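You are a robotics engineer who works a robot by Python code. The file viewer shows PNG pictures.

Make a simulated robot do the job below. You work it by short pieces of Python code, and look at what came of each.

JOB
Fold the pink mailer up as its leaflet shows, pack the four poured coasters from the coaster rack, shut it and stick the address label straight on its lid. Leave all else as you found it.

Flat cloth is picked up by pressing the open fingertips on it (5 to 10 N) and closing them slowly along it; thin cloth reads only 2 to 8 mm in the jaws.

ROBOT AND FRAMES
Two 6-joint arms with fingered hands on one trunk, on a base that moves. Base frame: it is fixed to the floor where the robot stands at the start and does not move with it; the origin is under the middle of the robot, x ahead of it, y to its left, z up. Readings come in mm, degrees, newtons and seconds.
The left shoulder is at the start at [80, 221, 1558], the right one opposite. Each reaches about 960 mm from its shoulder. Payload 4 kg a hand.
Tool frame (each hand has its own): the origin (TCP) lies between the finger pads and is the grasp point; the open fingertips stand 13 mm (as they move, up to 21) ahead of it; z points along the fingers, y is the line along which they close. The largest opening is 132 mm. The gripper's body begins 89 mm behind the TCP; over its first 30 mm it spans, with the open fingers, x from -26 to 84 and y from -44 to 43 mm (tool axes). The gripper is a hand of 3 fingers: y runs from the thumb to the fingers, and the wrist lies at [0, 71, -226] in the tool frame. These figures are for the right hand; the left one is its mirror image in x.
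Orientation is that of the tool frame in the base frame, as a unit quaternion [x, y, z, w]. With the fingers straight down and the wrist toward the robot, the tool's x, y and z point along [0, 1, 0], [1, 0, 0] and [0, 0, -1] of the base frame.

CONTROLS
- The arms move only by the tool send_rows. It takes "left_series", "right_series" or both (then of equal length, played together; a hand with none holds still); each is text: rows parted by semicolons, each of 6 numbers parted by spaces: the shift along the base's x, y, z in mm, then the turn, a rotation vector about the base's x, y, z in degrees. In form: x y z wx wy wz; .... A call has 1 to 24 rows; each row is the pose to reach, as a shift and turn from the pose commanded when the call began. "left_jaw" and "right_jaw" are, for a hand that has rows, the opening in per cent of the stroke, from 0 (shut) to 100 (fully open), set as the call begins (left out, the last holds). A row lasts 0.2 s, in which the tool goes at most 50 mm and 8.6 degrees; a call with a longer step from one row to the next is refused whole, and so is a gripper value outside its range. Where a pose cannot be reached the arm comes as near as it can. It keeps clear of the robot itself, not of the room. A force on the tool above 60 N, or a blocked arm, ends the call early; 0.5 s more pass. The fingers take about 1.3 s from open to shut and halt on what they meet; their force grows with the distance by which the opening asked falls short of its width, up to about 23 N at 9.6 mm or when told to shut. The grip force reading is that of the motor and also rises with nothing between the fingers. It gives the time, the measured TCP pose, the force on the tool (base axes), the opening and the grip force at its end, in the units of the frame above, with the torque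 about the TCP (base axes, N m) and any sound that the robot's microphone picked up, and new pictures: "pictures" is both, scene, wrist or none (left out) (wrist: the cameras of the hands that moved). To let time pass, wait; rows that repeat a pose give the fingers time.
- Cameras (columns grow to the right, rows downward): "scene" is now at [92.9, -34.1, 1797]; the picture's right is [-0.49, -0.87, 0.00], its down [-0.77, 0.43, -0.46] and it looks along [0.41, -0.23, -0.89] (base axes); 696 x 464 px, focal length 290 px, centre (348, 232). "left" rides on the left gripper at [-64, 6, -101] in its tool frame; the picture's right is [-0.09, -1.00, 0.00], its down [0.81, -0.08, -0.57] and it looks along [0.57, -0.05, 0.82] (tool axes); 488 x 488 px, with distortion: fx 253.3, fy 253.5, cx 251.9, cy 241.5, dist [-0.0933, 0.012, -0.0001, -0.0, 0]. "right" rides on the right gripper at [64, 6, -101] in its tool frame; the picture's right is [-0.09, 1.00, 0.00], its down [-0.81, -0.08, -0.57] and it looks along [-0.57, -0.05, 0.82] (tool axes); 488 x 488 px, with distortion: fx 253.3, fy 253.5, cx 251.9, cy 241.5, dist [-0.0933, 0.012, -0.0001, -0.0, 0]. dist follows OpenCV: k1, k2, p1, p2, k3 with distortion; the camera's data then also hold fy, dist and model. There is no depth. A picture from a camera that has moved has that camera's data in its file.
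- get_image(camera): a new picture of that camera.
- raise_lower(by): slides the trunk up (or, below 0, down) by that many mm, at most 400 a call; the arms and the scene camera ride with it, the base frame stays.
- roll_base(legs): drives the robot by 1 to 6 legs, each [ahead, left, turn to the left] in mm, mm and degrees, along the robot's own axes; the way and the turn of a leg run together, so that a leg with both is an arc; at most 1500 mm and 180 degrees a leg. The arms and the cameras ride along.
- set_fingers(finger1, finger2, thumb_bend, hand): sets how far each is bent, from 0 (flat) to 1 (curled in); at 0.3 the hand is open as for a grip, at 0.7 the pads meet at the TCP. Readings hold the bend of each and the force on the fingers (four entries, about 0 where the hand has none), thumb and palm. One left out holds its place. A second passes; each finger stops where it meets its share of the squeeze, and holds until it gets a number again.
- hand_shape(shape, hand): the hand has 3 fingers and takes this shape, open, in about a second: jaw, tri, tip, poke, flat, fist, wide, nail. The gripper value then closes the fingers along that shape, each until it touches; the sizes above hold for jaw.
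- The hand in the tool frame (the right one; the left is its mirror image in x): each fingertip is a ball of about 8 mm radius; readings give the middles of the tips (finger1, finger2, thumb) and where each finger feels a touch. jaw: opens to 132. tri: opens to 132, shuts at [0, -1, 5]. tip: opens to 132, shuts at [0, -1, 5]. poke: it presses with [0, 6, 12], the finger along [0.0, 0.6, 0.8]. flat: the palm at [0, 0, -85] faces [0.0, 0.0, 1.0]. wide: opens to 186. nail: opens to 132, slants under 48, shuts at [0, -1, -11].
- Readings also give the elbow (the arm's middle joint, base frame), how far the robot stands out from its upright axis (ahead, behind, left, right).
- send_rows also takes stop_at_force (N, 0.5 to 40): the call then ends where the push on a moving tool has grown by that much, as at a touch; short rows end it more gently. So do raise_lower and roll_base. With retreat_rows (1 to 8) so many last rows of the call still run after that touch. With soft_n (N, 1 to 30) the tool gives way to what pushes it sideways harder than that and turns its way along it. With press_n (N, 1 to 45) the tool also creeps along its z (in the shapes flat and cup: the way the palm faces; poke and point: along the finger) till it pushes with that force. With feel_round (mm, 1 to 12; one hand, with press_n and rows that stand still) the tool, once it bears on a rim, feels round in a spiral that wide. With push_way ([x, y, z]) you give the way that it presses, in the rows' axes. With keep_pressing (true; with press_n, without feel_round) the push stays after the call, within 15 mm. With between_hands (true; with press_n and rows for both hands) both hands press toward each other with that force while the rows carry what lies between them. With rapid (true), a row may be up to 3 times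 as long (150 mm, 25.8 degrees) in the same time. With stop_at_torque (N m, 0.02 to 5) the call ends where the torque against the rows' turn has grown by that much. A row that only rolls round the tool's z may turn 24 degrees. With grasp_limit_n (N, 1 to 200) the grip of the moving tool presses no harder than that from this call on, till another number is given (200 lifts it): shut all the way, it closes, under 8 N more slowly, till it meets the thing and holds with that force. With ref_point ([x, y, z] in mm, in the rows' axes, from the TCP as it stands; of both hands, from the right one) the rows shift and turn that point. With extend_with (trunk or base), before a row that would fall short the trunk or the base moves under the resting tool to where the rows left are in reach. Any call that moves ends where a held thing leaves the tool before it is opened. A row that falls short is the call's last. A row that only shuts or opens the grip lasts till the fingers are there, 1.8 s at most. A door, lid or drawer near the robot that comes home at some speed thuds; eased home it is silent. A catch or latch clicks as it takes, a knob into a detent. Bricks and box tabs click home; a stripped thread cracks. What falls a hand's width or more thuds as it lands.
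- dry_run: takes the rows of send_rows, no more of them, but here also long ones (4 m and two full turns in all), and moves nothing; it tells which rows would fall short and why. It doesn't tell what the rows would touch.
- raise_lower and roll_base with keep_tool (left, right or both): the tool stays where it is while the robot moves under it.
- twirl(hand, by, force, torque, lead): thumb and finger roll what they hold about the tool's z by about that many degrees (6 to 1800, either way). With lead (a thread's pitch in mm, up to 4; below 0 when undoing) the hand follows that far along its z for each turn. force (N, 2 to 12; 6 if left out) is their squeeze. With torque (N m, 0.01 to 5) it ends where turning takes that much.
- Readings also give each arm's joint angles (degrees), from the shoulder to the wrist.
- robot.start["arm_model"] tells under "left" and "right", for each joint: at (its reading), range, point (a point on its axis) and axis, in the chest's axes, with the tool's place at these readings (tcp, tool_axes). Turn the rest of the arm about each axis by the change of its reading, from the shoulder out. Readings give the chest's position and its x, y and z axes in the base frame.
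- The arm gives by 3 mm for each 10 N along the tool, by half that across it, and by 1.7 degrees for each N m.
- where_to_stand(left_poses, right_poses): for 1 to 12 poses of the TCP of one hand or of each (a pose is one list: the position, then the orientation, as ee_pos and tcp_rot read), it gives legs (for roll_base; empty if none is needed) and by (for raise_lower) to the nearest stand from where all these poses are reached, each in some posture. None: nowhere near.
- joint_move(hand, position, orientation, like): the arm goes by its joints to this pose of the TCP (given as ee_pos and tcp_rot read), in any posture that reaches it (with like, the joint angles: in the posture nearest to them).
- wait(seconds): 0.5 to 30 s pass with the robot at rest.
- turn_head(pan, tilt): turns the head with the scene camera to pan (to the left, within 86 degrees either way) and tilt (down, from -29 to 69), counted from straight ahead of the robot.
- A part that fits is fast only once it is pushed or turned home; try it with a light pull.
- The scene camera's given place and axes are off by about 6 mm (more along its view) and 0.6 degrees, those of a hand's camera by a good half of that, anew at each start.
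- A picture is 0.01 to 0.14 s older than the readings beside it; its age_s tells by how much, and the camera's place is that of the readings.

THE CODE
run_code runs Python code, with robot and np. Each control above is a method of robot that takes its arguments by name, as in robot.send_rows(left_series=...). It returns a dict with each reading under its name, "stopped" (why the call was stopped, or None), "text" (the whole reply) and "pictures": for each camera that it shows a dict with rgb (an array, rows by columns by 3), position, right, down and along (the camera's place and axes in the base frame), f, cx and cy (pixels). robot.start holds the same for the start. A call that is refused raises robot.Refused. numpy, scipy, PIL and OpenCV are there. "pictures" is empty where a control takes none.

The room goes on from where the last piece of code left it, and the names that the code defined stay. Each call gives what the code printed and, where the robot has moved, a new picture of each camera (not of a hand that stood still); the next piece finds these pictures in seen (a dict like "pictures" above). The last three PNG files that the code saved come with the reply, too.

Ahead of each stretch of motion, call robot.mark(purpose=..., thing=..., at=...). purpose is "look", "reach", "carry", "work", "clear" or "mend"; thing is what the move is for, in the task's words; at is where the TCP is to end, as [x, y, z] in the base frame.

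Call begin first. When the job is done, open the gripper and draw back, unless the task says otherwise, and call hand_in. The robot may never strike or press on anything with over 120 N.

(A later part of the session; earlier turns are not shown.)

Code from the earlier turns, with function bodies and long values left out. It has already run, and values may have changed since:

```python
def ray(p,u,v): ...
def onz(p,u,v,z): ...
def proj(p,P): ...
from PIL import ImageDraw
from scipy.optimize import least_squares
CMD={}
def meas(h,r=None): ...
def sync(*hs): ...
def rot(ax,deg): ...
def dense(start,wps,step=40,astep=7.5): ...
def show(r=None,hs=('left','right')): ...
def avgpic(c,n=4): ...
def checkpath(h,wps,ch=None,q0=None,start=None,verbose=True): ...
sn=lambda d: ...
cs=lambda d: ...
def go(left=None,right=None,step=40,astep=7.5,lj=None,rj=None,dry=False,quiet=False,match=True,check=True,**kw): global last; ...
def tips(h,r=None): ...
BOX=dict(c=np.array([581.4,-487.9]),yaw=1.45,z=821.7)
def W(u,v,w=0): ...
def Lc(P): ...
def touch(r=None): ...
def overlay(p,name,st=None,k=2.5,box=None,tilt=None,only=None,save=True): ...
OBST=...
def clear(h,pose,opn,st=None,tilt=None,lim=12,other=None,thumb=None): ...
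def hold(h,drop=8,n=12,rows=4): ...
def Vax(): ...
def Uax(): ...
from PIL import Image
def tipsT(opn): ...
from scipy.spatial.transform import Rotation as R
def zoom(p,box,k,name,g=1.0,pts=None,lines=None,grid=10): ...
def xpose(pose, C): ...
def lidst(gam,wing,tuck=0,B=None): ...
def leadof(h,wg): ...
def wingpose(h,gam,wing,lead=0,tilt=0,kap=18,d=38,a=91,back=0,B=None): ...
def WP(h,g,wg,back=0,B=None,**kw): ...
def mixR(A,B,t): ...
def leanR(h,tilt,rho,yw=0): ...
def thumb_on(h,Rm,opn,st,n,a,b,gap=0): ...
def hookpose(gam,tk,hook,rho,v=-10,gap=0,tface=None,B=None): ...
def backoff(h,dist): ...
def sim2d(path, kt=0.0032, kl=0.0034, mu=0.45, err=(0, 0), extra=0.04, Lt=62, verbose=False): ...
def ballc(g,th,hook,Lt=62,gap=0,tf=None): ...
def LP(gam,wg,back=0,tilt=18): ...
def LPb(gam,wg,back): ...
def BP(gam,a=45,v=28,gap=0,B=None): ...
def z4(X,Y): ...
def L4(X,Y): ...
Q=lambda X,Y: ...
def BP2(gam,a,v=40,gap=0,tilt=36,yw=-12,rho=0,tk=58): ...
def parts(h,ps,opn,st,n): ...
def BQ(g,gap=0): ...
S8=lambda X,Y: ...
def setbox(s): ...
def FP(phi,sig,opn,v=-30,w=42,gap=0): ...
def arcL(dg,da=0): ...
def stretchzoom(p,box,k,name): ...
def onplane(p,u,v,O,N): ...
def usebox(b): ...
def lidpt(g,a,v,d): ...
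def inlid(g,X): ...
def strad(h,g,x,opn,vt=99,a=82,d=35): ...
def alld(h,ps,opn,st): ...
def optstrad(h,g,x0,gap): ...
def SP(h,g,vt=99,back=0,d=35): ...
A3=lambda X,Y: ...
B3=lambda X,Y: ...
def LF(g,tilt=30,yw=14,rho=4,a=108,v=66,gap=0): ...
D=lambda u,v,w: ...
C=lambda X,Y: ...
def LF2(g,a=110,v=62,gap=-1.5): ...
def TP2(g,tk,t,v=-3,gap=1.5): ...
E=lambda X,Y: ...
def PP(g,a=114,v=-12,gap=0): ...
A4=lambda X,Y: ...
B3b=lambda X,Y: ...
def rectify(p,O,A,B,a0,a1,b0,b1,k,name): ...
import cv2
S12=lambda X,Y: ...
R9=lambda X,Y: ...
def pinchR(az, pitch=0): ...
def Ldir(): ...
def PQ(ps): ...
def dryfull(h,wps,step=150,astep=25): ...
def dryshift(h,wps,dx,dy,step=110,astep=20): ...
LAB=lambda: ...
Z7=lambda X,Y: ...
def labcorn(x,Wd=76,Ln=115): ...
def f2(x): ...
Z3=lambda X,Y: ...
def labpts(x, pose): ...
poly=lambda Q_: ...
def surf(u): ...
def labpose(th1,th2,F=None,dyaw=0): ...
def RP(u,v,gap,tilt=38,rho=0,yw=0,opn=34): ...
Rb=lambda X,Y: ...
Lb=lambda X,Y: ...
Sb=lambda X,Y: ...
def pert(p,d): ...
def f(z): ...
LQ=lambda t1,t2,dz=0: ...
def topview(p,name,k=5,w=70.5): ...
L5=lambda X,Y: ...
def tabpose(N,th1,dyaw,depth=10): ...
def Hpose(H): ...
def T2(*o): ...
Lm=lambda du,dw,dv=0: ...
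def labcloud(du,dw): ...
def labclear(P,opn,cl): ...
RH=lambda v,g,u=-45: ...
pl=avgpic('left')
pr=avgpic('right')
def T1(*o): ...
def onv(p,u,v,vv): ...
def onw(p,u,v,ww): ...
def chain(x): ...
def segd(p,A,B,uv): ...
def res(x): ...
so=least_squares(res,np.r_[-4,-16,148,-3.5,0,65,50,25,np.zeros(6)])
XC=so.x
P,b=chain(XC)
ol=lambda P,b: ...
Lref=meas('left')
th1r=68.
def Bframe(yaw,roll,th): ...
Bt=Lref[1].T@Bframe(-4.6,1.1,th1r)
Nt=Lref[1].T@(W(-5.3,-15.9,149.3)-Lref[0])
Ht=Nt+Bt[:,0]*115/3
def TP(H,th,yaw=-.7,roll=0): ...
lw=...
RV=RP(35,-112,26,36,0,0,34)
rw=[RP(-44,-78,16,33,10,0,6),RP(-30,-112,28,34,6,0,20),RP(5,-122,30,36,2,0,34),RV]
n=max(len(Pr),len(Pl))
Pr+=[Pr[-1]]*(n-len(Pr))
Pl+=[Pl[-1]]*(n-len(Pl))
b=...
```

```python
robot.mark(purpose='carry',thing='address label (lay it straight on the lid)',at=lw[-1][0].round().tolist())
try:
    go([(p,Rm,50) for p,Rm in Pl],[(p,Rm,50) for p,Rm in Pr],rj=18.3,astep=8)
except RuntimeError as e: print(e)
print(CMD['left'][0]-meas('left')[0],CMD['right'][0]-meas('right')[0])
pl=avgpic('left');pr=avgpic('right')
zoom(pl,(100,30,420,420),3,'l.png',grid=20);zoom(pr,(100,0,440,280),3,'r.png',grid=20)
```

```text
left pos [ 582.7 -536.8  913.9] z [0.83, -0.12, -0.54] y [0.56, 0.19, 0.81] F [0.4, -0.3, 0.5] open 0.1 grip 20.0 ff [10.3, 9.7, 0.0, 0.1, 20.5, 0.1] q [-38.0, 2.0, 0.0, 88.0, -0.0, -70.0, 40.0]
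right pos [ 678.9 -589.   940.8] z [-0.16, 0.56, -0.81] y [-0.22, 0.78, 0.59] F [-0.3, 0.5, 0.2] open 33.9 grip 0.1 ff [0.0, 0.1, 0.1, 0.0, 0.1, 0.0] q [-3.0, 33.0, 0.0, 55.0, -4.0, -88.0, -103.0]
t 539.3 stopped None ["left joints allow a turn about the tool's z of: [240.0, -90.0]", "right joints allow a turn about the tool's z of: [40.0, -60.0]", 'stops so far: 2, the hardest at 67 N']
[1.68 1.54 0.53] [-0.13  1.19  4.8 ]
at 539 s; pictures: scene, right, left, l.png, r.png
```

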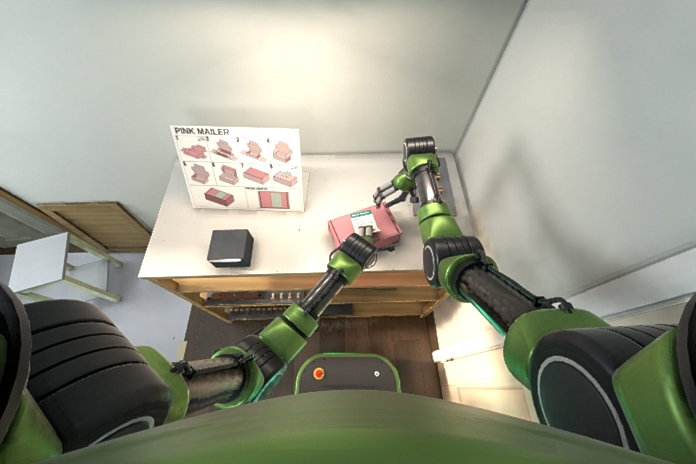

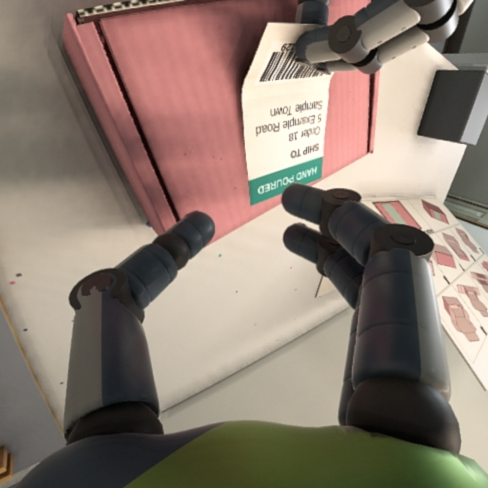

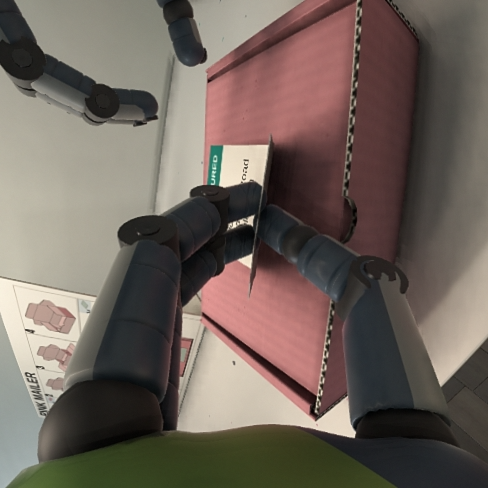

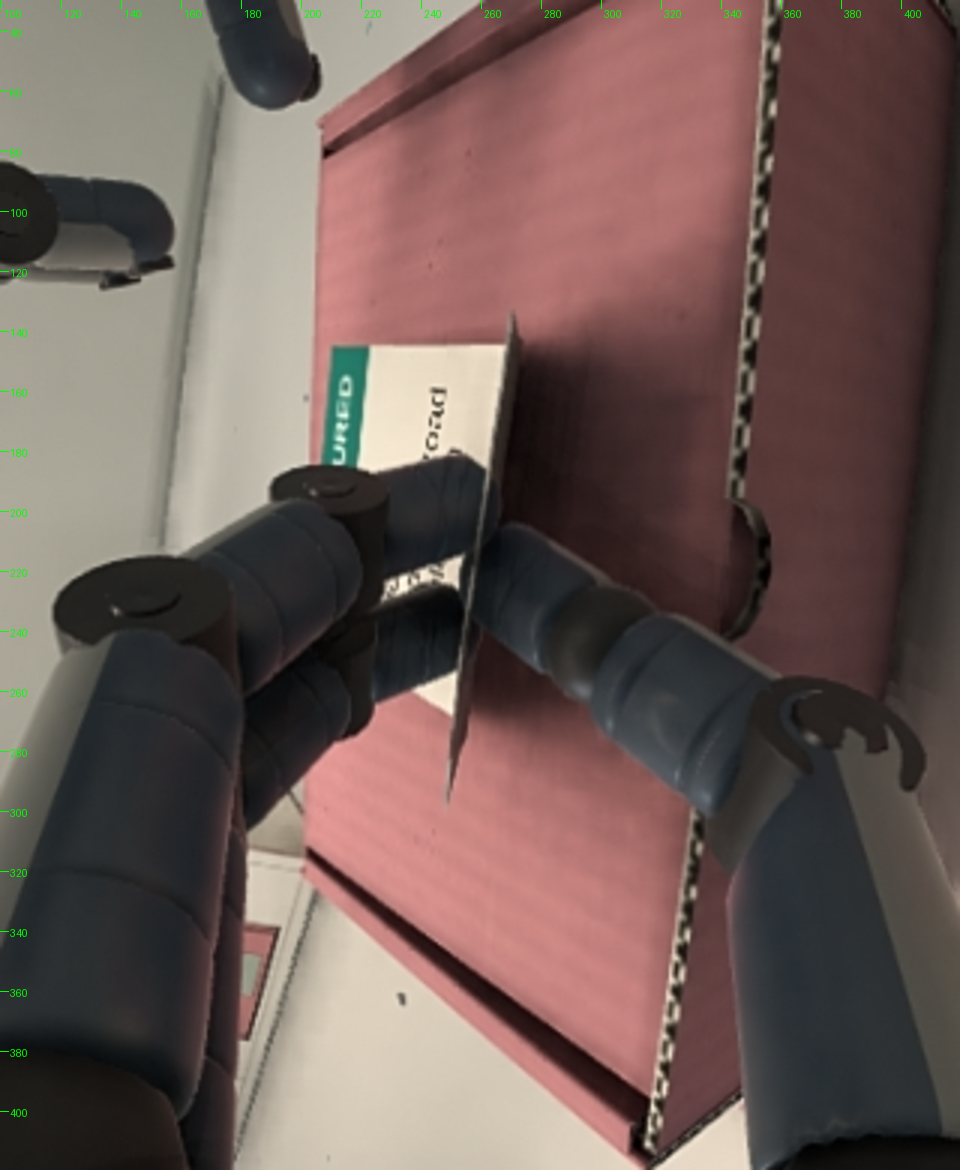

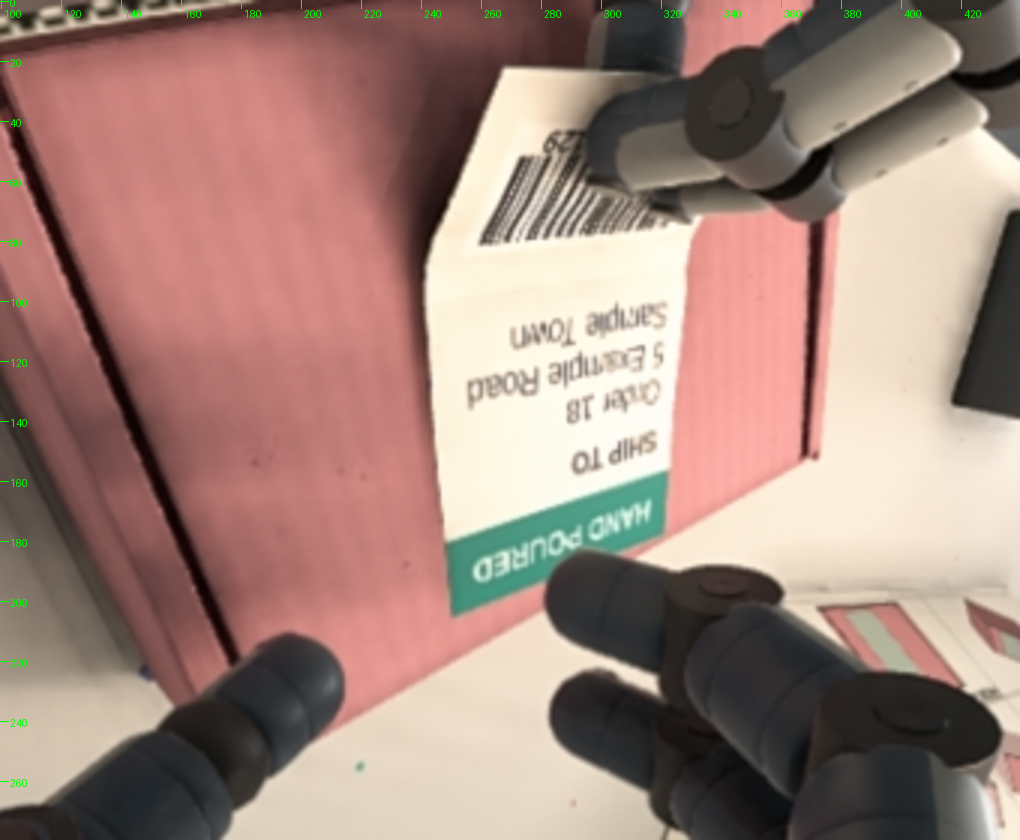

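```python
sync('left','right')
def rect_grid(p,name,w=68.,k=5,ext=(-120,120,-80,85)):
    im=rectify(p,W(0,0,w),-Vax(),Uax(),*ext,k,name);im=Image.fromarray(im);dr=ImageDraw.Draw(im)
    for v in range(-100,101,20): X=(-v-ext[0])*k;dr.line([X,0,X,8],fill=(0,255,0));dr.text((X+2,8),str(v),fill=(0,255,0))
    for u in range(-60,81,20): Y=(ext[3]-u)*k;dr.line([0,Y,8,Y],fill=(0,255,0));dr.text((10,Y-4),str(u),fill=(0,255,0))
    im.save(name);return im
rect_grid(pr,'r.png');rect_grid(pl,'l.png')
def edges(p,w,specs):
    out={}
    for nm,(ax,c,rng,half) in specs.items():
        pts=[]
        for t in np.arange(rng[0],rng[1]+.1,2.):
            s=np.arange(c-half,c+half,.2)
            X=np.array([W(a,t+dt,w) if ax=='u' else W(t+dt,a,w) for dt in(-.7,0,.7) for a in s]);uv=proj(p,X).astype(np.float32)
            g=cv2.remap(p['rgb'].astype(np.float32),uv[None,:,0],uv[None,:,1],cv2.INTER_CUBIC)[0].reshape(3,-1,3).mean(0)
            d=np.linalg.norm(np.gradient(g,axis=0),axis=1);d=np.convolve(d,np.ones(5)/5,'same');i=d[3:-3].argmax()+3;j=slice(max(i-5,0),i+6)
            pts.append((t,(s[j]*d[j]**2).sum()/(d[j]**2).sum()))
        pts=np.array(pts);k_=np.polyfit(*pts.T,1);e=pts[:,1]-np.polyval(k_,pts[:,0]);ok=abs(e)<max(.5,1.5*e.std());k_=np.polyfit(*pts[ok].T,1)
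        yaw=np.degrees(np.arctan(k_[0]))*(1 if ax=='v' else -1);m=np.mean(rng)
        print(nm,'at',m,':',round(np.polyval(k_,m),1),'yaw',round(yaw,2),'rms',round((pts[ok,1]-np.polyval(k_,pts[ok,0])).std(),2),ok.sum(),len(ok));out[nm]=k_
    return out
```

```text
at 539 s; pictures: r.png, l.png
```

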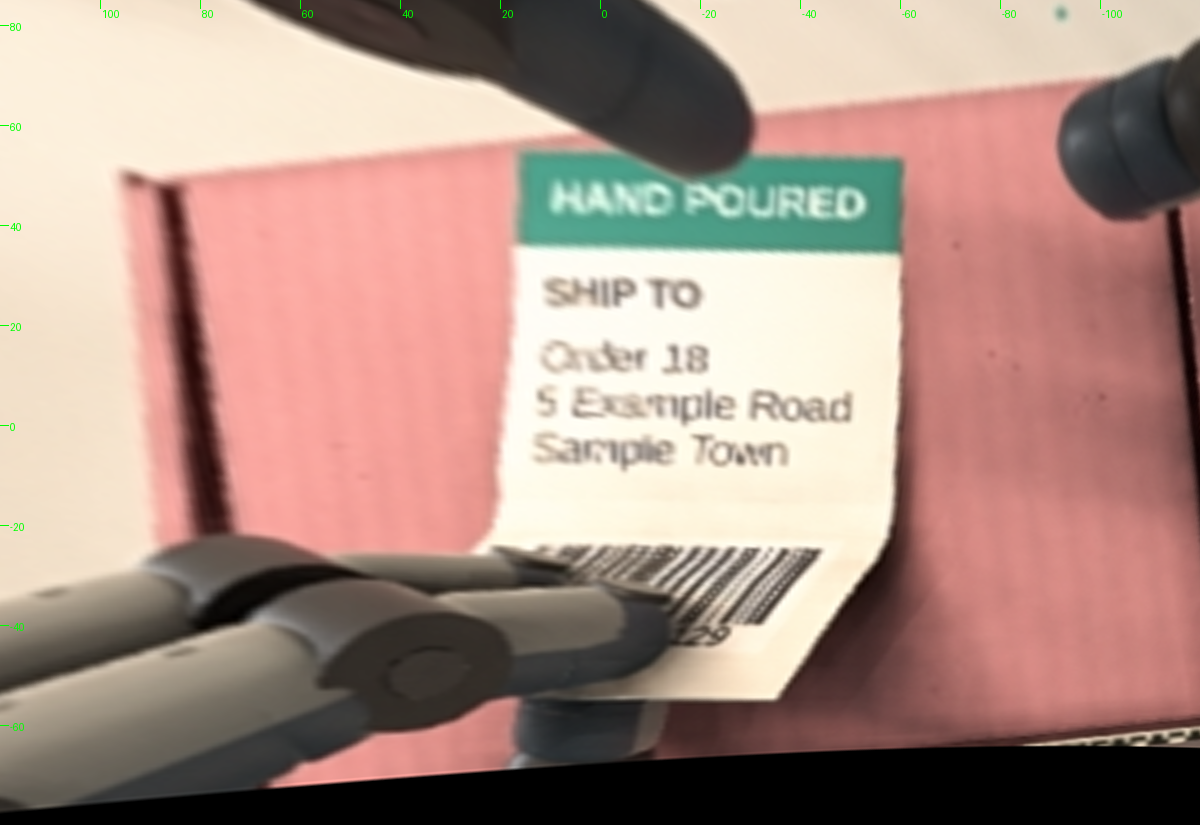

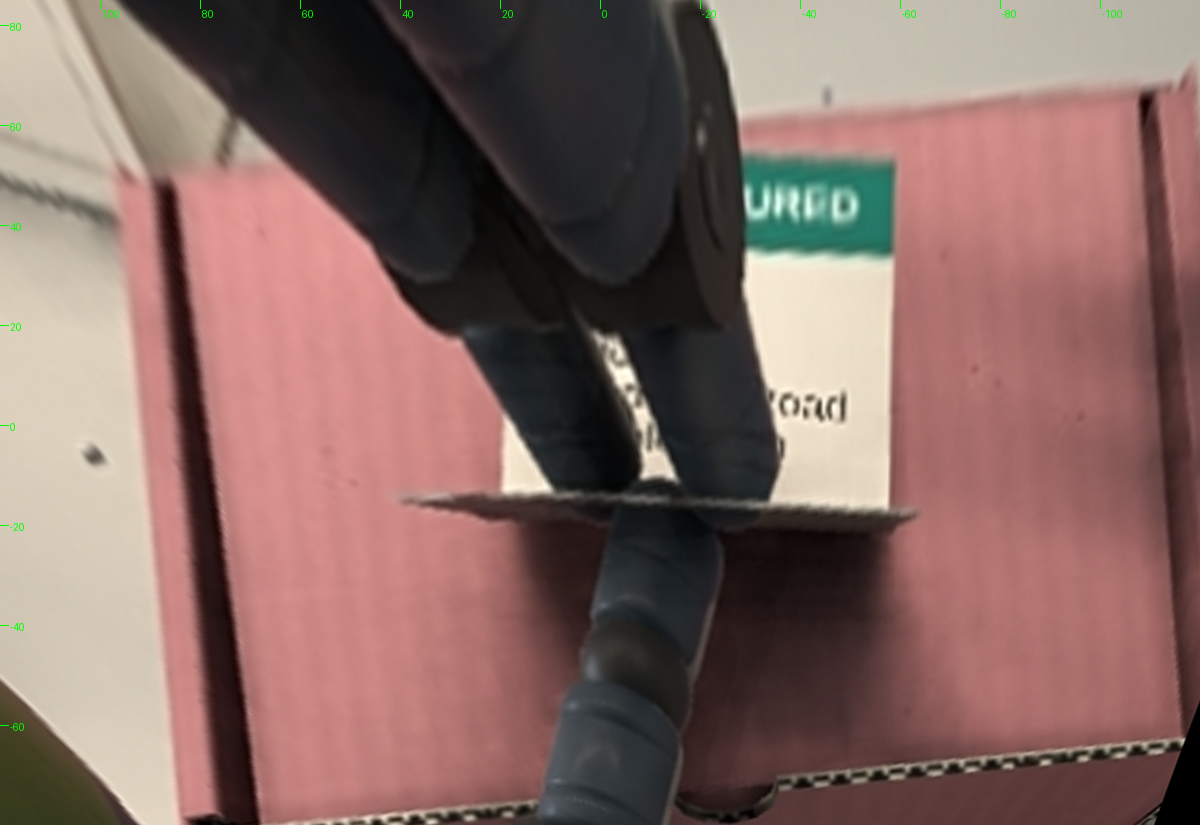

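```python
BOXold=dict(BOX,c=BOX['c'].copy())
BOX['c']=BOX['c']+D(-4.5,-12,0)[:2];BOX['yaw']=BOX['yaw']+5.8
rect_grid(pr,'r.png');rect_grid(pl,'l.png')
print('right');edges(pr,68,{'backL':('u',65,(35,85),5),'backR':('u',65,(-75,-25),5)})
print('left');edges(pl,68,{'backR':('u',65,(-90,-15),6)});edges(pl,70,{'sideL':('v',107,(-60,35),4),'sideR':('v',-107,(25,60),4)})
overlay(seen['scene'],'s.png',k=7,box=(310,185,420,270),only=['lid','oL','oR','F'])
```

```text
right
backL at 60.0 : 64.1 yaw 0.25 rms 0.09 26 26
backR at -50.0 : 64.6 yaw 0.16 rms 0.04 25 26
left
backR at -52.5 : 63.2 yaw -0.59 rms 0.4 36 38
sideL at -12.5 : 105.3 yaw 0.41 rms 2.05 43 48
sideR at 42.5 : -104.0 yaw 0.02 rms 0.06 17 18
at 539 s; pictures: r.png, l.png, s.png
```

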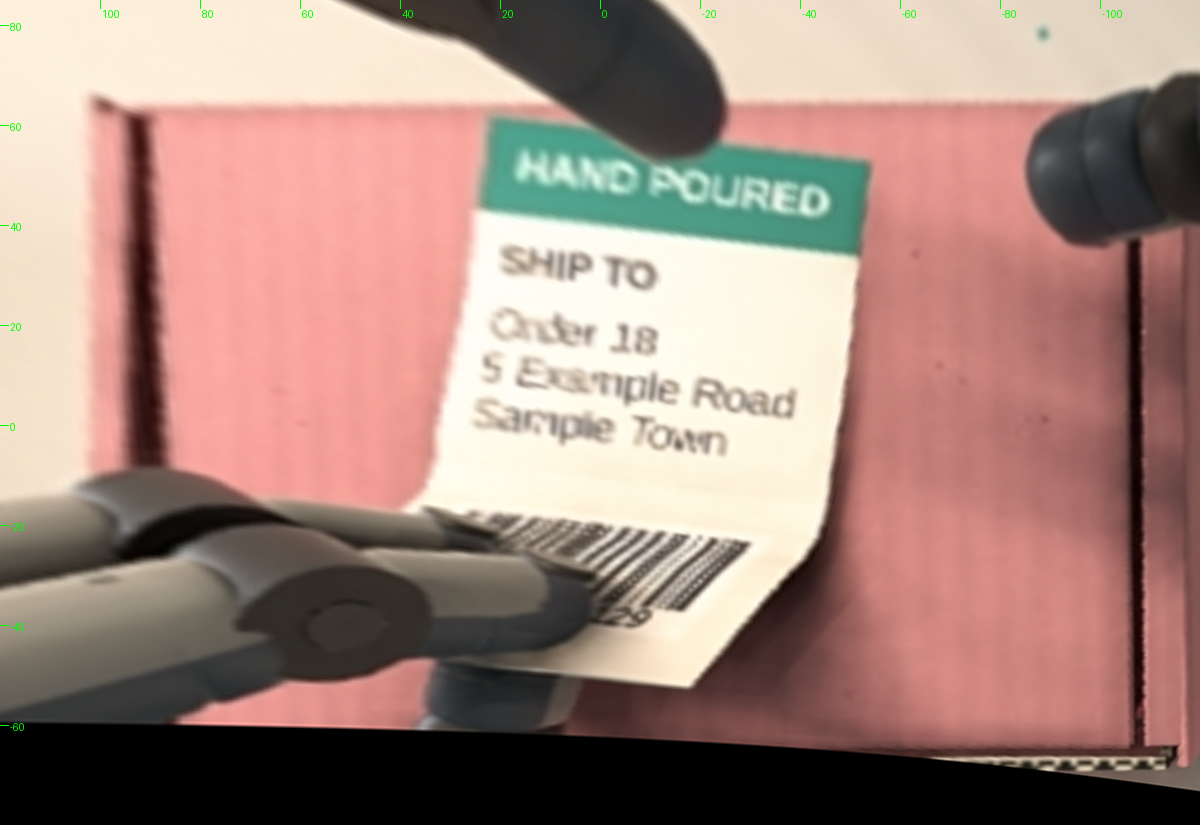

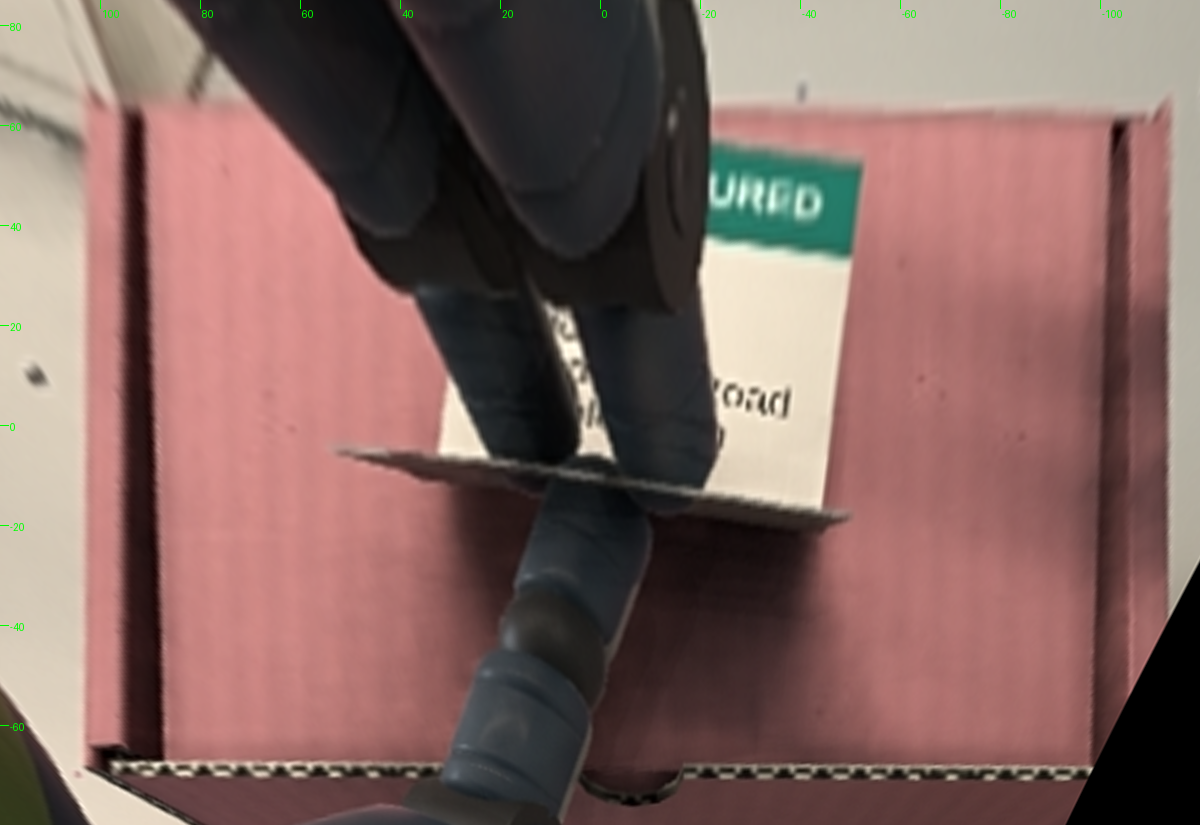

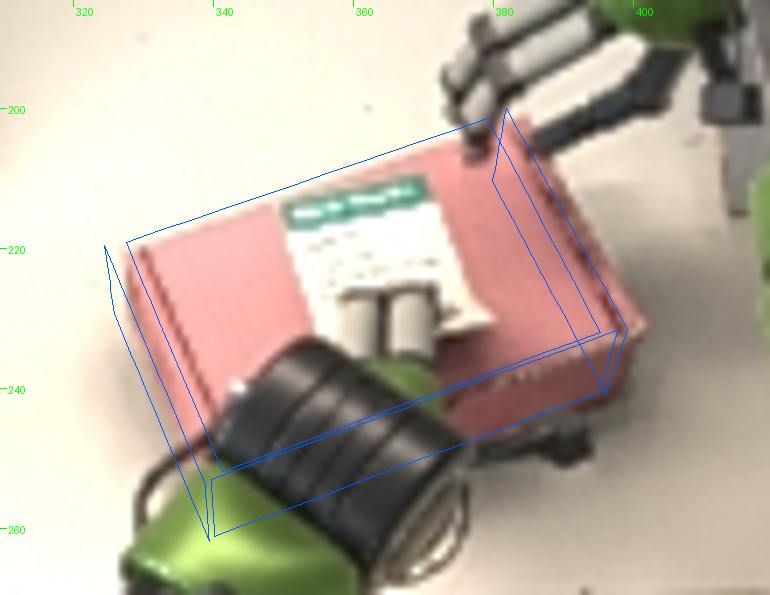

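```python
BOX['c']=BOX['c']+D(-2.2,-6.3,0)[:2];BOX['yaw']=BOX['yaw']+.1;print(BOX)
def corner(p,u,v,w=68): return Lc(onz(p,u,v,W(0,0,w)[2]))[:2]
FLc,FRc=corner(pr,321.3,177.2),corner(pr,250,205);print(FLc,FRc)
e=edges(pr,68,{'hdr':('u',40.5,(-40,20),6),'farR':('u',57,(-44,-22),4.5),'right':('v',-44,(0,50),6),'left':('v',32,(0,55),6),'backL':('u',66,(35,85),5),'backR':('u',66,(-75,-25),4)})
e2=edges(pl,68,{'right':('v',-42,(-10,50),6),'front':('u',-64.5,(-85,-15),2.5)})
print('H1 now',Lc(meas('left')[0]+meas('left')[1]@Ht))
```

```text
{'c': array([ 618.75, -526.59]), 'yaw': np.float64(21.72744399790768), 'z': 822.5, 'pitch': 0, 'roll': 0, 'dz': 0}
[64.03 28.74] [ 54.43 -47.97]
hdr at -10.0 : 40.3 yaw -7.14 rms 0.03 30 31
farR at -33.0 : 56.7 yaw -6.95 rms 0.05 12 12
right at 25.0 : -44.3 yaw -7.04 rms 0.19 24 26
left at 27.5 : 32.4 yaw -4.9 rms 2.32 26 28
backL at 60.0 : 66.4 yaw 0.18 rms 0.08 26 26
backR at -50.0 : 66.7 yaw 0.13 rms 0.05 26 26
right at 20.0 : -42.0 yaw -6.88 rms 0.1 29 31
front at -50.0 : -66.2 yaw -0.38 rms 0.14 36 36
H1 now [-14.68  -0.96  70.45]
at 539 s; pictures: none, as the robot has not moved
```

```python
def slide(P,F0,F1,dyaw,dw=0):
    Rz=rot([0,0,1],dyaw);c=W(*F0,68);return (W(*F1,68)+Rz@(P[0]-c)+[0,0,dw],Rz@P[1])
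L2=slide(CMD['left'],(59.2,-9.6),(57.2,-20),7.0,-1.5)
print(Lc(L2[0]+L2[1]@Ht),clear('left',L2,0,lim=12),clear('right',CMD['right'],34,other=(L2,0),lim=30),checkpath('left',[L2]))
robot.mark(purpose='carry',thing='address label (square it with the lid)',at=L2[0].round().tolist())
go([L2],None,step=5,astep=2)
print(CMD['left'][0]-meas('left')[0])
pl=avgpic('left');pr=avgpic('right')
rect_grid(pr,'r.png');rect_grid(pl,'l.png')
e=edges(pr,68,{'hdr':('u',38.5,(-50,10),5),'farR':('u',57,(-54,-28),4.5),'right':('v',-58,(0,50),5),'backL':('u',66,(35,85),5),'backR':('u',66,(-75,-25),4)})
e2=edges(pl,68,{'right':('v',-58,(-10,50),5),'front':('u',-65.5,(-85,-25),2.5)})
```

```text
left worst 0.0 end q [-42.   7.   0.  81.  -4. -69.  52.] min [-42.   7.   0.  81.  -4. -69.  52.] max [-42.   7.   0.  81.  -4. -69.  52.]
[-17.18 -20.43  68.95] {'F': (5, 'th2'), 'lid': (8, 'th2'), 'tuck': (9, 'th2')} {'eBR': (27, 'thT'), 'lid': (23, 'thT'), 'wR': (23, 'thT'), 'oR': (22, 'thT'), 'sR': (19, 'thT'), 'iR': (19, 'thT')} (np.float64(1.755340582784096e-13), array([-42.24,   7.18,   0.  ,  81.44,  -4.45, -68.73,  52.13]))
left pos [ 587.7 -559.2  912.7] z [0.84, -0.02, -0.54] y [0.53, 0.25, 0.81] F [-0.7, 0.9, -0.4] open 0.1 grip 19.7 ff [10.4, 9.8, 0.1, 0.1, 20.5, 0.0] q [-42.0, 7.0, 0.0, 82.0, -4.0, -69.0, 52.0]
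t 540.7 stopped None ["left joints allow a turn about the tool's z of: [260.0, -90.0]", 'stops so far: 2, the hardest at 67 N']
[ 0.53  0.64 -0.3 ]
hdr at -20.0 : 38.6 yaw -1.43 rms 0.03 31 31
farR at -41.0 : 57.1 yaw -1.53 rms 0.05 14 14
right at 25.0 : -59.7 yaw -0.99 rms 0.08 26 26
backL at 60.0 : 65.8 yaw 0.1 rms 3.06 26 26
backR at -50.0 : 67.4 yaw 5.36 rms 0.13 26 26
right at 20.0 : -57.5 yaw -1.53 rms 0.09 31 31
front at -55.0 : -65.6 yaw 3.91 rms 0.48 28 31
at 541 s; pictures: scene, left, r.png, l.png
```

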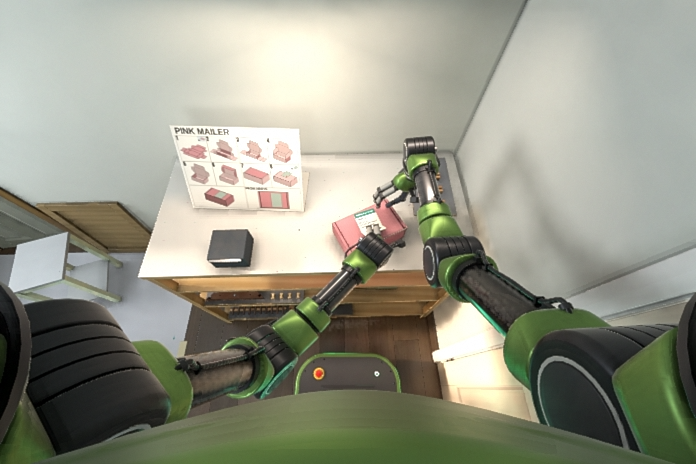

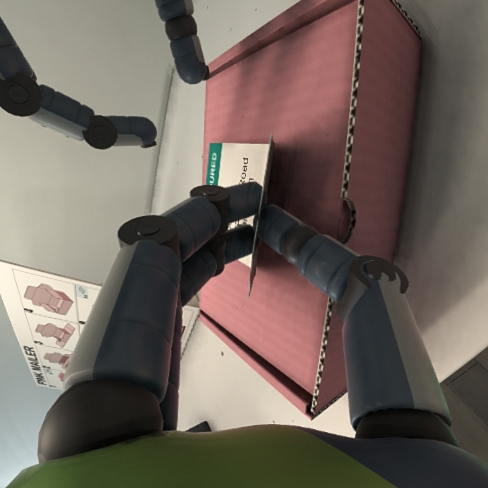

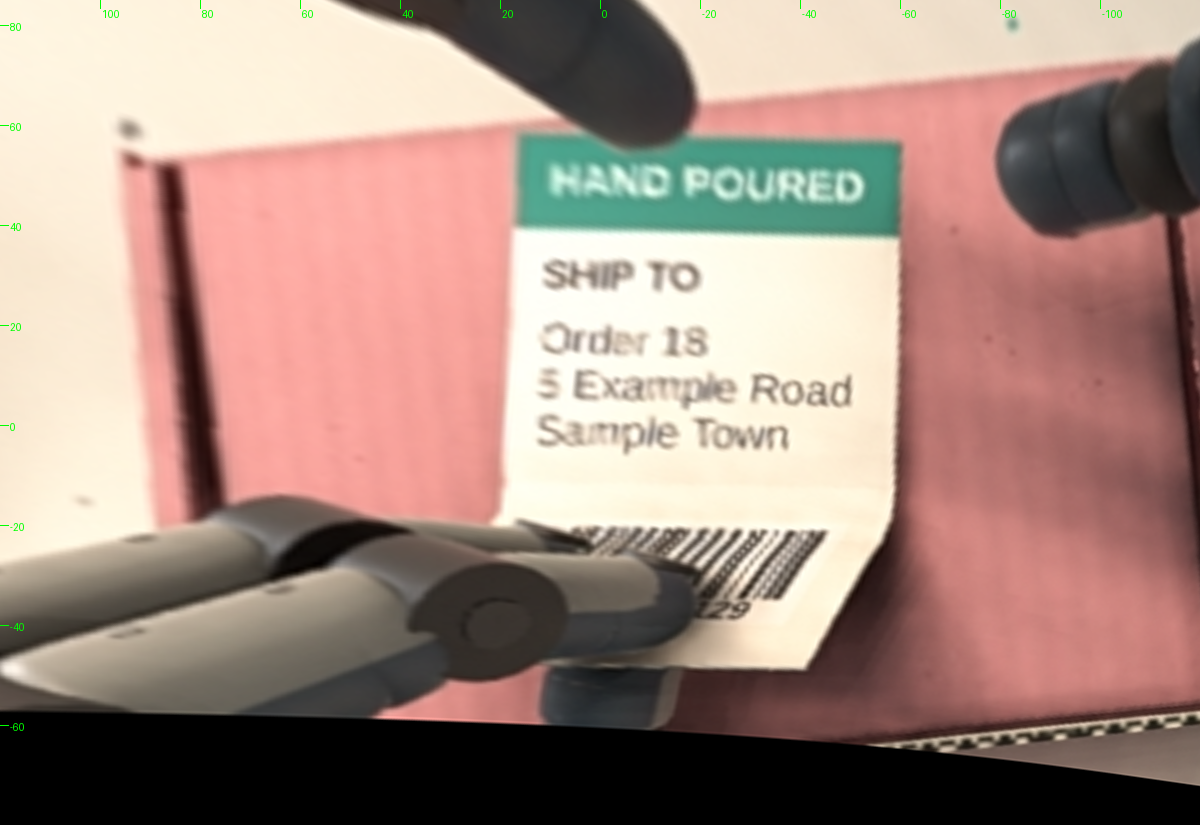

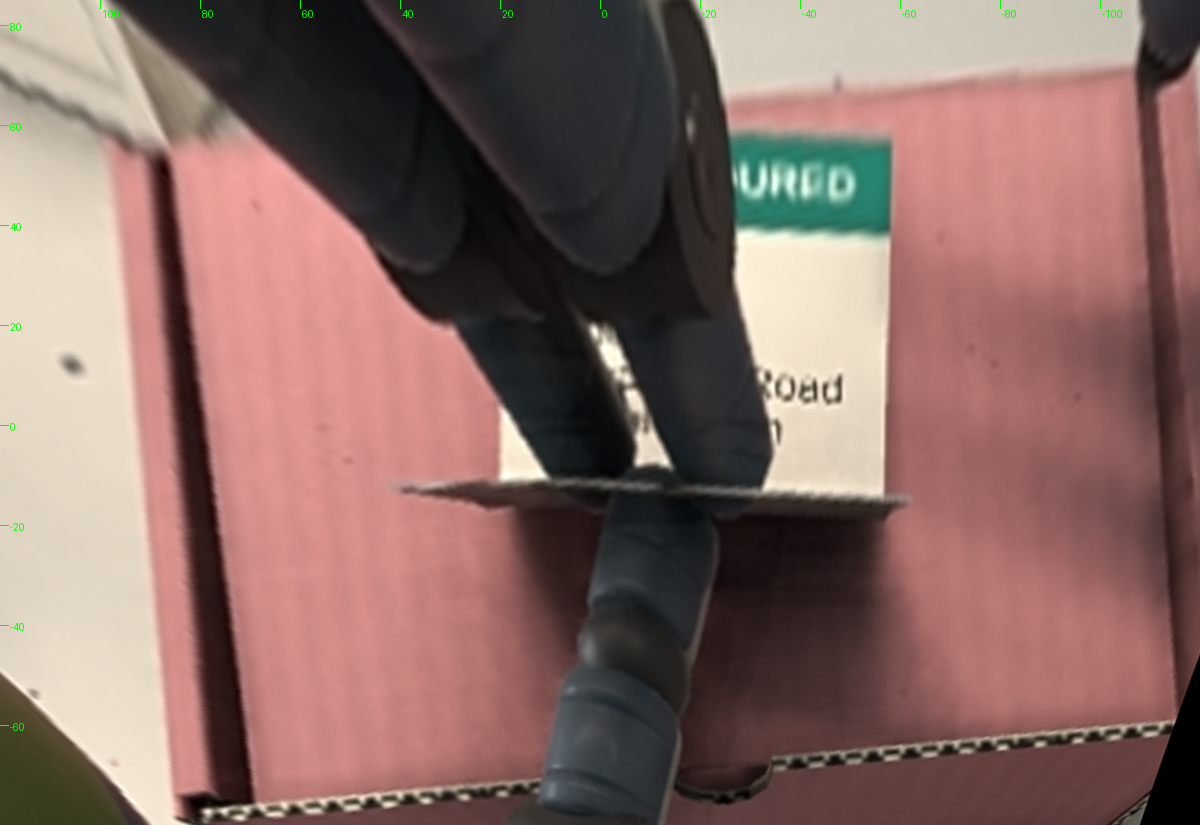

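```python
BOX['c']=BOX['c']+D(-2.2,-17.4,0)[:2];BOX['yaw']=BOX['yaw']+5.2;print(BOX,OBST)
sync('left','right')
rect_grid(pr,'r.png');rect_grid(pl,'l.png')
e=edges(pr,68,{'hdr':('u',40.5,(-40,20),6),'farR':('u',57,(-44,-22),4.5),'right':('v',-44,(0,50),6),'backL':('u',66,(40,85),5),'backR':('u',66,(-70,-25),4)})
e2=edges(pl,68,{'right':('v',-42,(-10,50),6),'front':('u',-66,(-85,-15),2.5)})
print(Lc(meas('left')[0]+meas('left')[1]@Ht),[np.round(Lc(t),1) for t in tips('right')])
Bm=meas('left')[1]@Bt;print(R.from_matrix(np.stack([Uax(),Vax(),[0,0,1.]],1).T@Bm).as_euler('ZXY',degrees=True))
```

```text
{'c': array([ 623.15, -543.57]), 'yaw': np.float64(26.92744399790768), 'z': 822.5, 'pitch': 0, 'roll': 0, 'dz': 0} {'disp': ([488, -138, 820], [606, -19, 896]), 'wall': ([-500, -1100, 0], [1200, -965, 2500]), 'bwall': ([1000, -1000, 0], [1100, 500, 2500])}
hdr at -10.0 : 40.0 yaw -6.64 rms 0.03 31 31
farR at -33.0 : 56.5 yaw -6.54 rms 0.06 12 12
right at 25.0 : -44.7 yaw -6.16 rms 0.09 24 26
backL at 62.5 : 65.4 yaw 0.57 rms 0.06 23 23
backR at -47.5 : 66.5 yaw 0.55 rms 0.05 23 23
right at 20.0 : -42.1 yaw -6.77 rms 0.09 29 31
front at -50.0 : -66.0 yaw 0.05 rms 0.34 31 36
[-15.99  -2.07  69.22] [array([ 21.9, -40.7, 129. ]), array([ 45.2, -45.4, 128.5]), array([ 25.6, -84.3,  99.6])]
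[-5.14  0.33 42.1 ]
at 541 s; pictures: r.png, l.png
```

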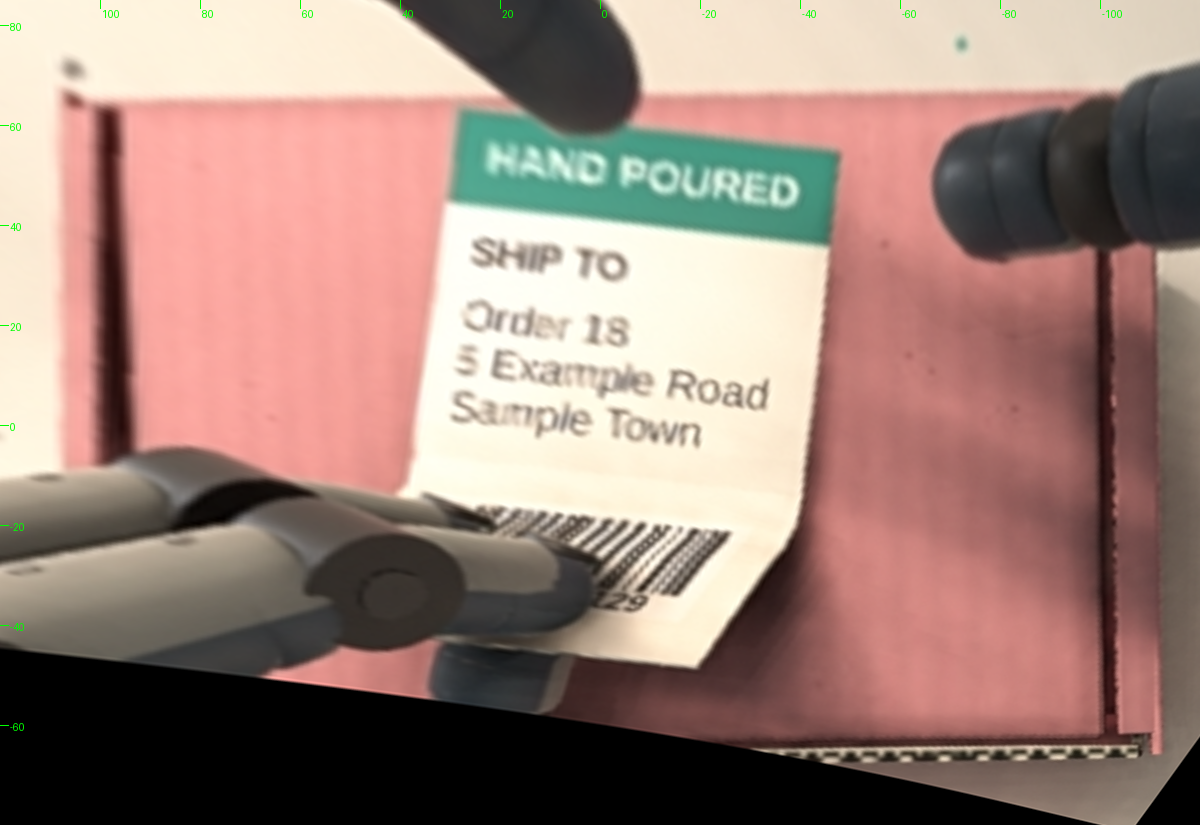

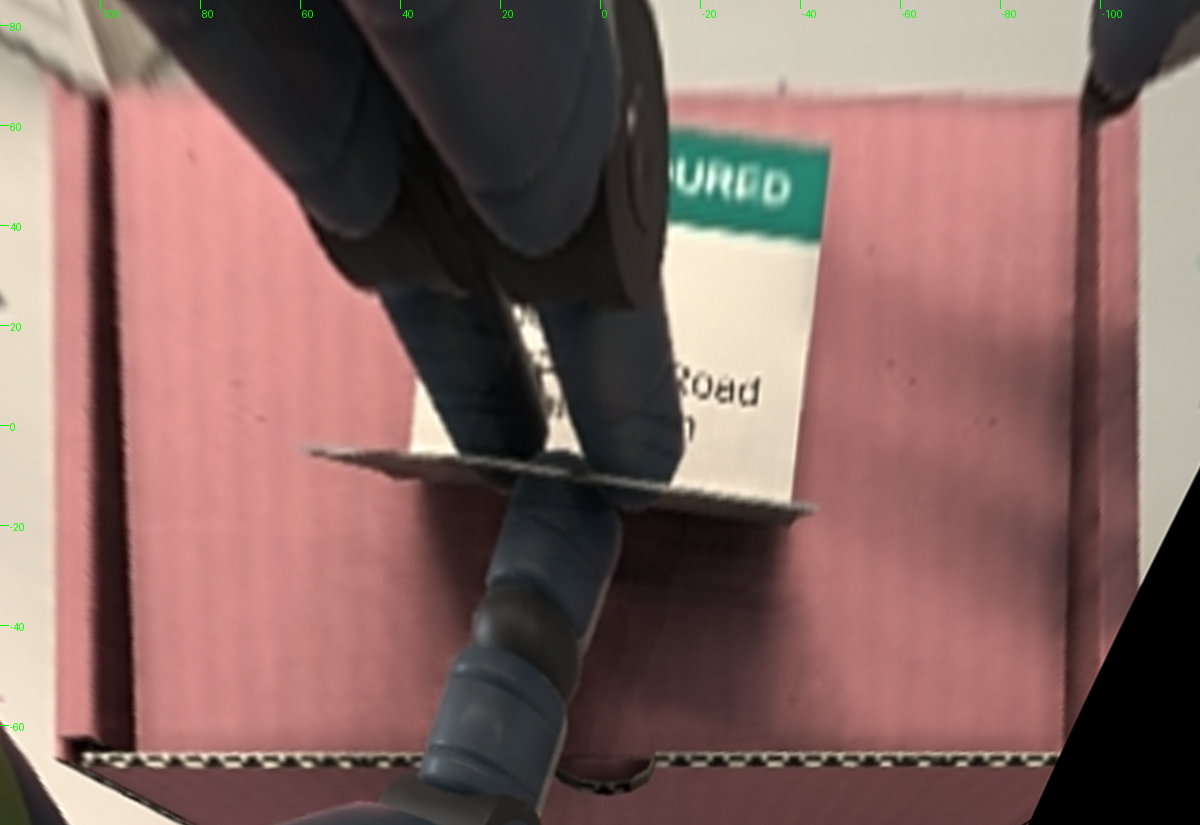

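```python
BOX['yaw']=BOX['yaw']+.3
RK=lambda g,u=36,v=-78,yw=11:RP(u,v,g,36,0,yw,34)
print(R.from_matrix(RK(0)[1]@CMD['right'][1].T).as_rotvec(degrees=True))
La=CMD['left'];H1a=La[0]+La[1]@Ht;dl=rot([0,0,1],-7)@Uax();bl=rot([0,0,1],-7)@Vax()
def PEEL(phi,th,up=0):
    Rr=rot(bl,th-42);Rm=Rr@La[1];H=H1a+dl*(38.3*(1-cs(phi))+.4)+np.array([0,0,38.3*sn(phi)-1.5+up])
    return (H-Rm@Ht,Rm)
lw=[PEEL(10,45),PEEL(20,48),PEEL(30,51),PEEL(40,54),PEEL(50,57),PEEL(57,58),PEEL(57,58,13)]
for P in lw: print(Lc(P[0]+P[1]@Ht).round(1),R.from_matrix(np.stack([Uax(),Vax(),[0,0,1.]],1).T@P[1]@Bt).as_euler('ZXY',degrees=True).round(1),clear('right',RK(0),34,other=(P,0),lim=40).get('other'))
print(checkpath('left',lw))
fw=[TP((-2,-20,112),58,0),TP((-18.5,-20,70),42,0)];print(checkpath('left',lw+fw),[clear('right',RK(0),34,other=(P,0),lim=40).get('other') for P in fw])
print(clear('right',RK(0),34,lim=10),[np.round(Lc(RK(0)[0]+RK(0)[1]@t)) for t in tipsT(34)])
def cloud2(pts,yaw):
    b=np.array([-sn(yaw),cs(yaw),0]);pts=np.array(pts,float)
    return np.array([W(*(a+(c-a)*t+b*s)) for a,c in zip(pts[:-1],pts[1:]) for t in np.linspace(0,1,9) for s in np.linspace(-38,38,17)])
print(labclear(RK(0),34,cloud2([(-20,0,146),(0,-2,113),(26,-5,85),(60,-9,68)],-7)),labclear(RK(0),34,cloud2([(-22,-20,145),(-2,-20,112),(24,-20,85),(58,-20,68)],0)))
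print(dryfull('left',lw+fw))
```

```text
[ 0.14 -0.17  0.45]
[-15.   -2.1  74.4] [-5.5  0.4 45.1] None
[-13.3  -2.3  80.8] [-5.5  0.5 48.1] None
[-10.5  -2.7  86.9] [-5.5  0.6 51.1] None
[-6.7 -3.1 92.3] [-5.5  0.6 54.1] None
[-2.  -3.7 97.1] [-5.6  0.7 57.1] (36, 'f12')
[ 1.7 -4.2 99.8] [-5.6  0.7 58.1] (33, 'f12')
[  1.7  -4.2 112.8] [-5.6  0.7 58.1] (33, 'f11')
left worst 0.0 end q [-34.  13.   0.  87.  11. -89.  45.] min [-41.   8.   0.  83.  -1. -89.  45.] max [-34.  13.   0.  87.  11. -72.  50.]
(np.float64(4.245369026284647e-13), array([-33.58,  13.43,   0.  ,  86.58,  11.35, -89.  ,  45.4 ]))
left worst 0.0 end q [-45.  11.   0.  76.  -7. -68.  61.] min [-45.   8.   0.  76.  -7. -89.  45.] max [-34.  16.   0.  87.  11. -68.  61.]
(np.float64(6.4867665329646e-12), array([-44.96,  11.35,   0.  ,  76.17,  -7.3 , -68.23,  60.67])) [(28, 'f11'), None]
{'lid': (1, 'thT'), 'wR': (8, 'th2'), 'oR': (9, 'th2'), 'sR': (4, 'th2'), 'iR': (5, 'th2')} [array([ 32., -35., 108.]), array([ 56., -40., 108.]), array([ 36., -78.,  79.])]
(np.float64(14.0), 'f1T') (np.float64(10.4), 'thT')
(9, 'every row is in reach')
at 541 s; pictures: scene
```

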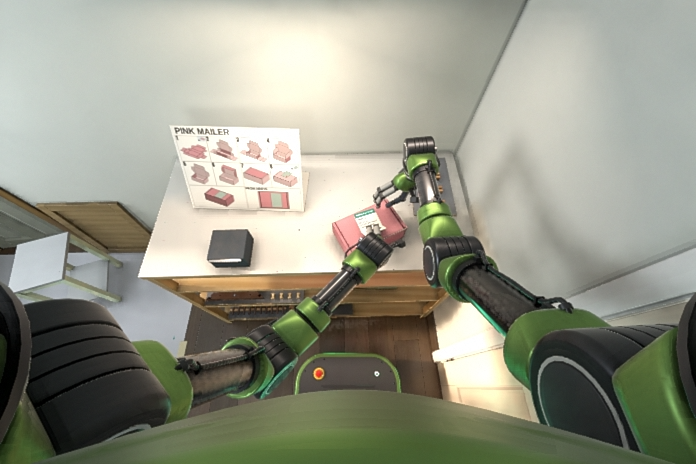

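```python
RK=lambda g,u=33,v=-77,yw=11:RP(u,v,g,36,0,yw,34)
robot.mark(purpose='mend',thing='pink mailer (hold it down to free the label)',at=RK(0)[0].round().tolist())
go(None,[RK(3)],step=10,quiet=True)
hold('right',drop=7,n=16,rows=5)
touch();print([np.round(Lc(t),1) for t in tips('right')]);show(hs=['left'])
```

```text
right pos [ 685.5 -581.4  912.8] z [-0.16, 0.56, -0.81] y [-0.23, 0.78, 0.58] F [-5.4, -4.2, 21.1] open 31.3 grip 0.1 ff [0.0, 0.0, 0.1, 0.0, 21.2, 0.1] q [-4.0, 36.0, 0.0, 45.0, -4.0, -80.0, -102.0]
t 543.6 stopped None ["right joints allow a turn about the tool's z of: [20.0, -60.0]", 'stops so far: 2, the hardest at 67 N']
['left_touch: [[-10.9, 0.0, 4.5], [11.8, 1.0, 4.4], [0.5, -0.3, 4.7]]', 'right_touch: [-, -, [-5.0, -21.3, 12.8]]']
[array([ 30.8, -36.8, 100.9]), array([ 54.1, -41.5, 100.6]), array([ 35.5, -76.3,  76.2])]
left pos [ 587.6 -557.8  913.9] z [0.84, -0.02, -0.54] y [0.53, 0.25, 0.81] F [0.5, 0.4, -0.7] open 0.1 grip 19.5 ff [10.3, 10.0, 0.0, 0.0, 19.6, 0.1] q [-42.0, 7.0, 0.0, 82.0, -4.0, -69.0, 52.0]
t 543.6 stopped None ["right joints allow a turn about the tool's z of: [20.0, -60.0]", 'stops so far: 2, the hardest at 67 N']
at 544 s; pictures: scene, right
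```

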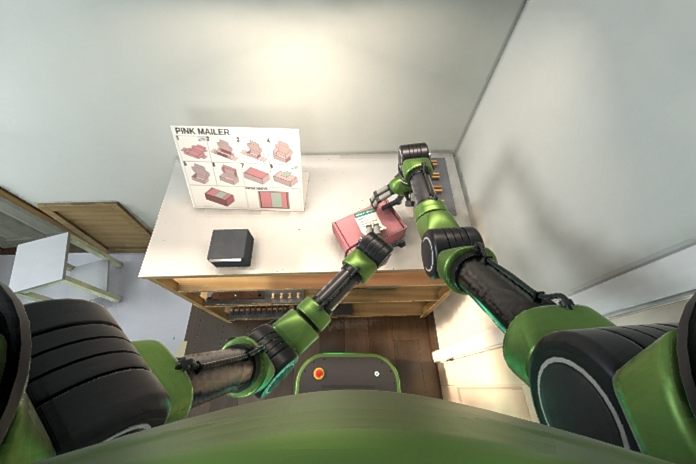

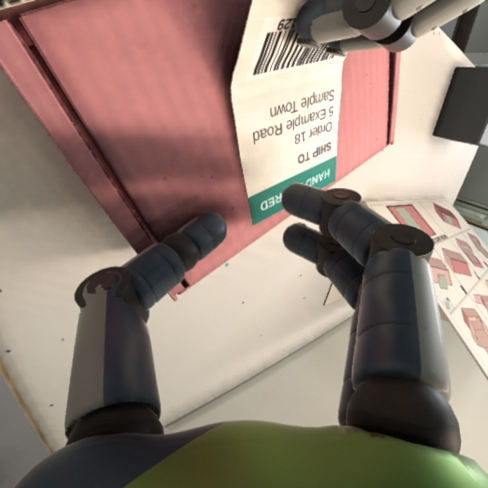

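```python
robot.mark(purpose='mend',thing='address label (peel it off the lid)',at=lw[-1][0].round().tolist())
go([(P[0],P[1],5) for P in lw[:-1]]+[(lw[-1][0],lw[-1][1],1.7)],None,stop_at_force=8,check=False)
touch();print(Lc(meas('left')[0]+meas('left')[1]@Ht),CMD['left'][0]-meas('left')[0]);show(hs=['right'])
pl=avgpic('left');pr=avgpic('right')
zoom(pl,(140,30,420,420),3,'l.png',grid=20);zoom(pr,(120,0,440,320),3,'r.png',grid=20)
```

```text
left pos [ 611.7 -550.4  962.2] z [0.67, -0.08, -0.73] y [0.72, 0.32, 0.62] F [0.3, 0.1, 0.1] open 0.1 grip 20.1 ff [11.2, 9.6, 0.0, 0.0, 20.9, 0.0] q [-33.0, 13.0, 0.0, 87.0, 11.0, -89.0, 46.0]
t 548.7 stopped None ["left joints allow a turn about the tool's z of: [60.0, -100.0]", 'stops so far: 2, the hardest at 67 N']
['left_touch: [[-10.8, -0.3, 4.3], [11.0, 1.1, 4.8], [0.3, -0.2, 3.7]]', 'right_touch: [-, -, [-4.8, -28.9, 14.0]]']
[  2.83  -4.35 113.24] [-1.   -0.32 -0.35]
right pos [ 684.8 -577.5  918.9] z [-0.16, 0.57, -0.81] y [-0.23, 0.77, 0.59] F [-3.8, 5.1, 14.5] open 34.4 grip 0.0 ff [0.0, 0.0, 0.1, 0.0, 15.1, 0.1] q [-4.0, 36.0, 0.0, 48.0, -4.0, -82.0, -102.0]
t 548.7 stopped None ["left joints allow a turn about the tool's z of: [60.0, -100.0]", 'stops so far: 2, the hardest at 67 N']
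at 549 s; pictures: scene, right, left, l.png, r.png
```

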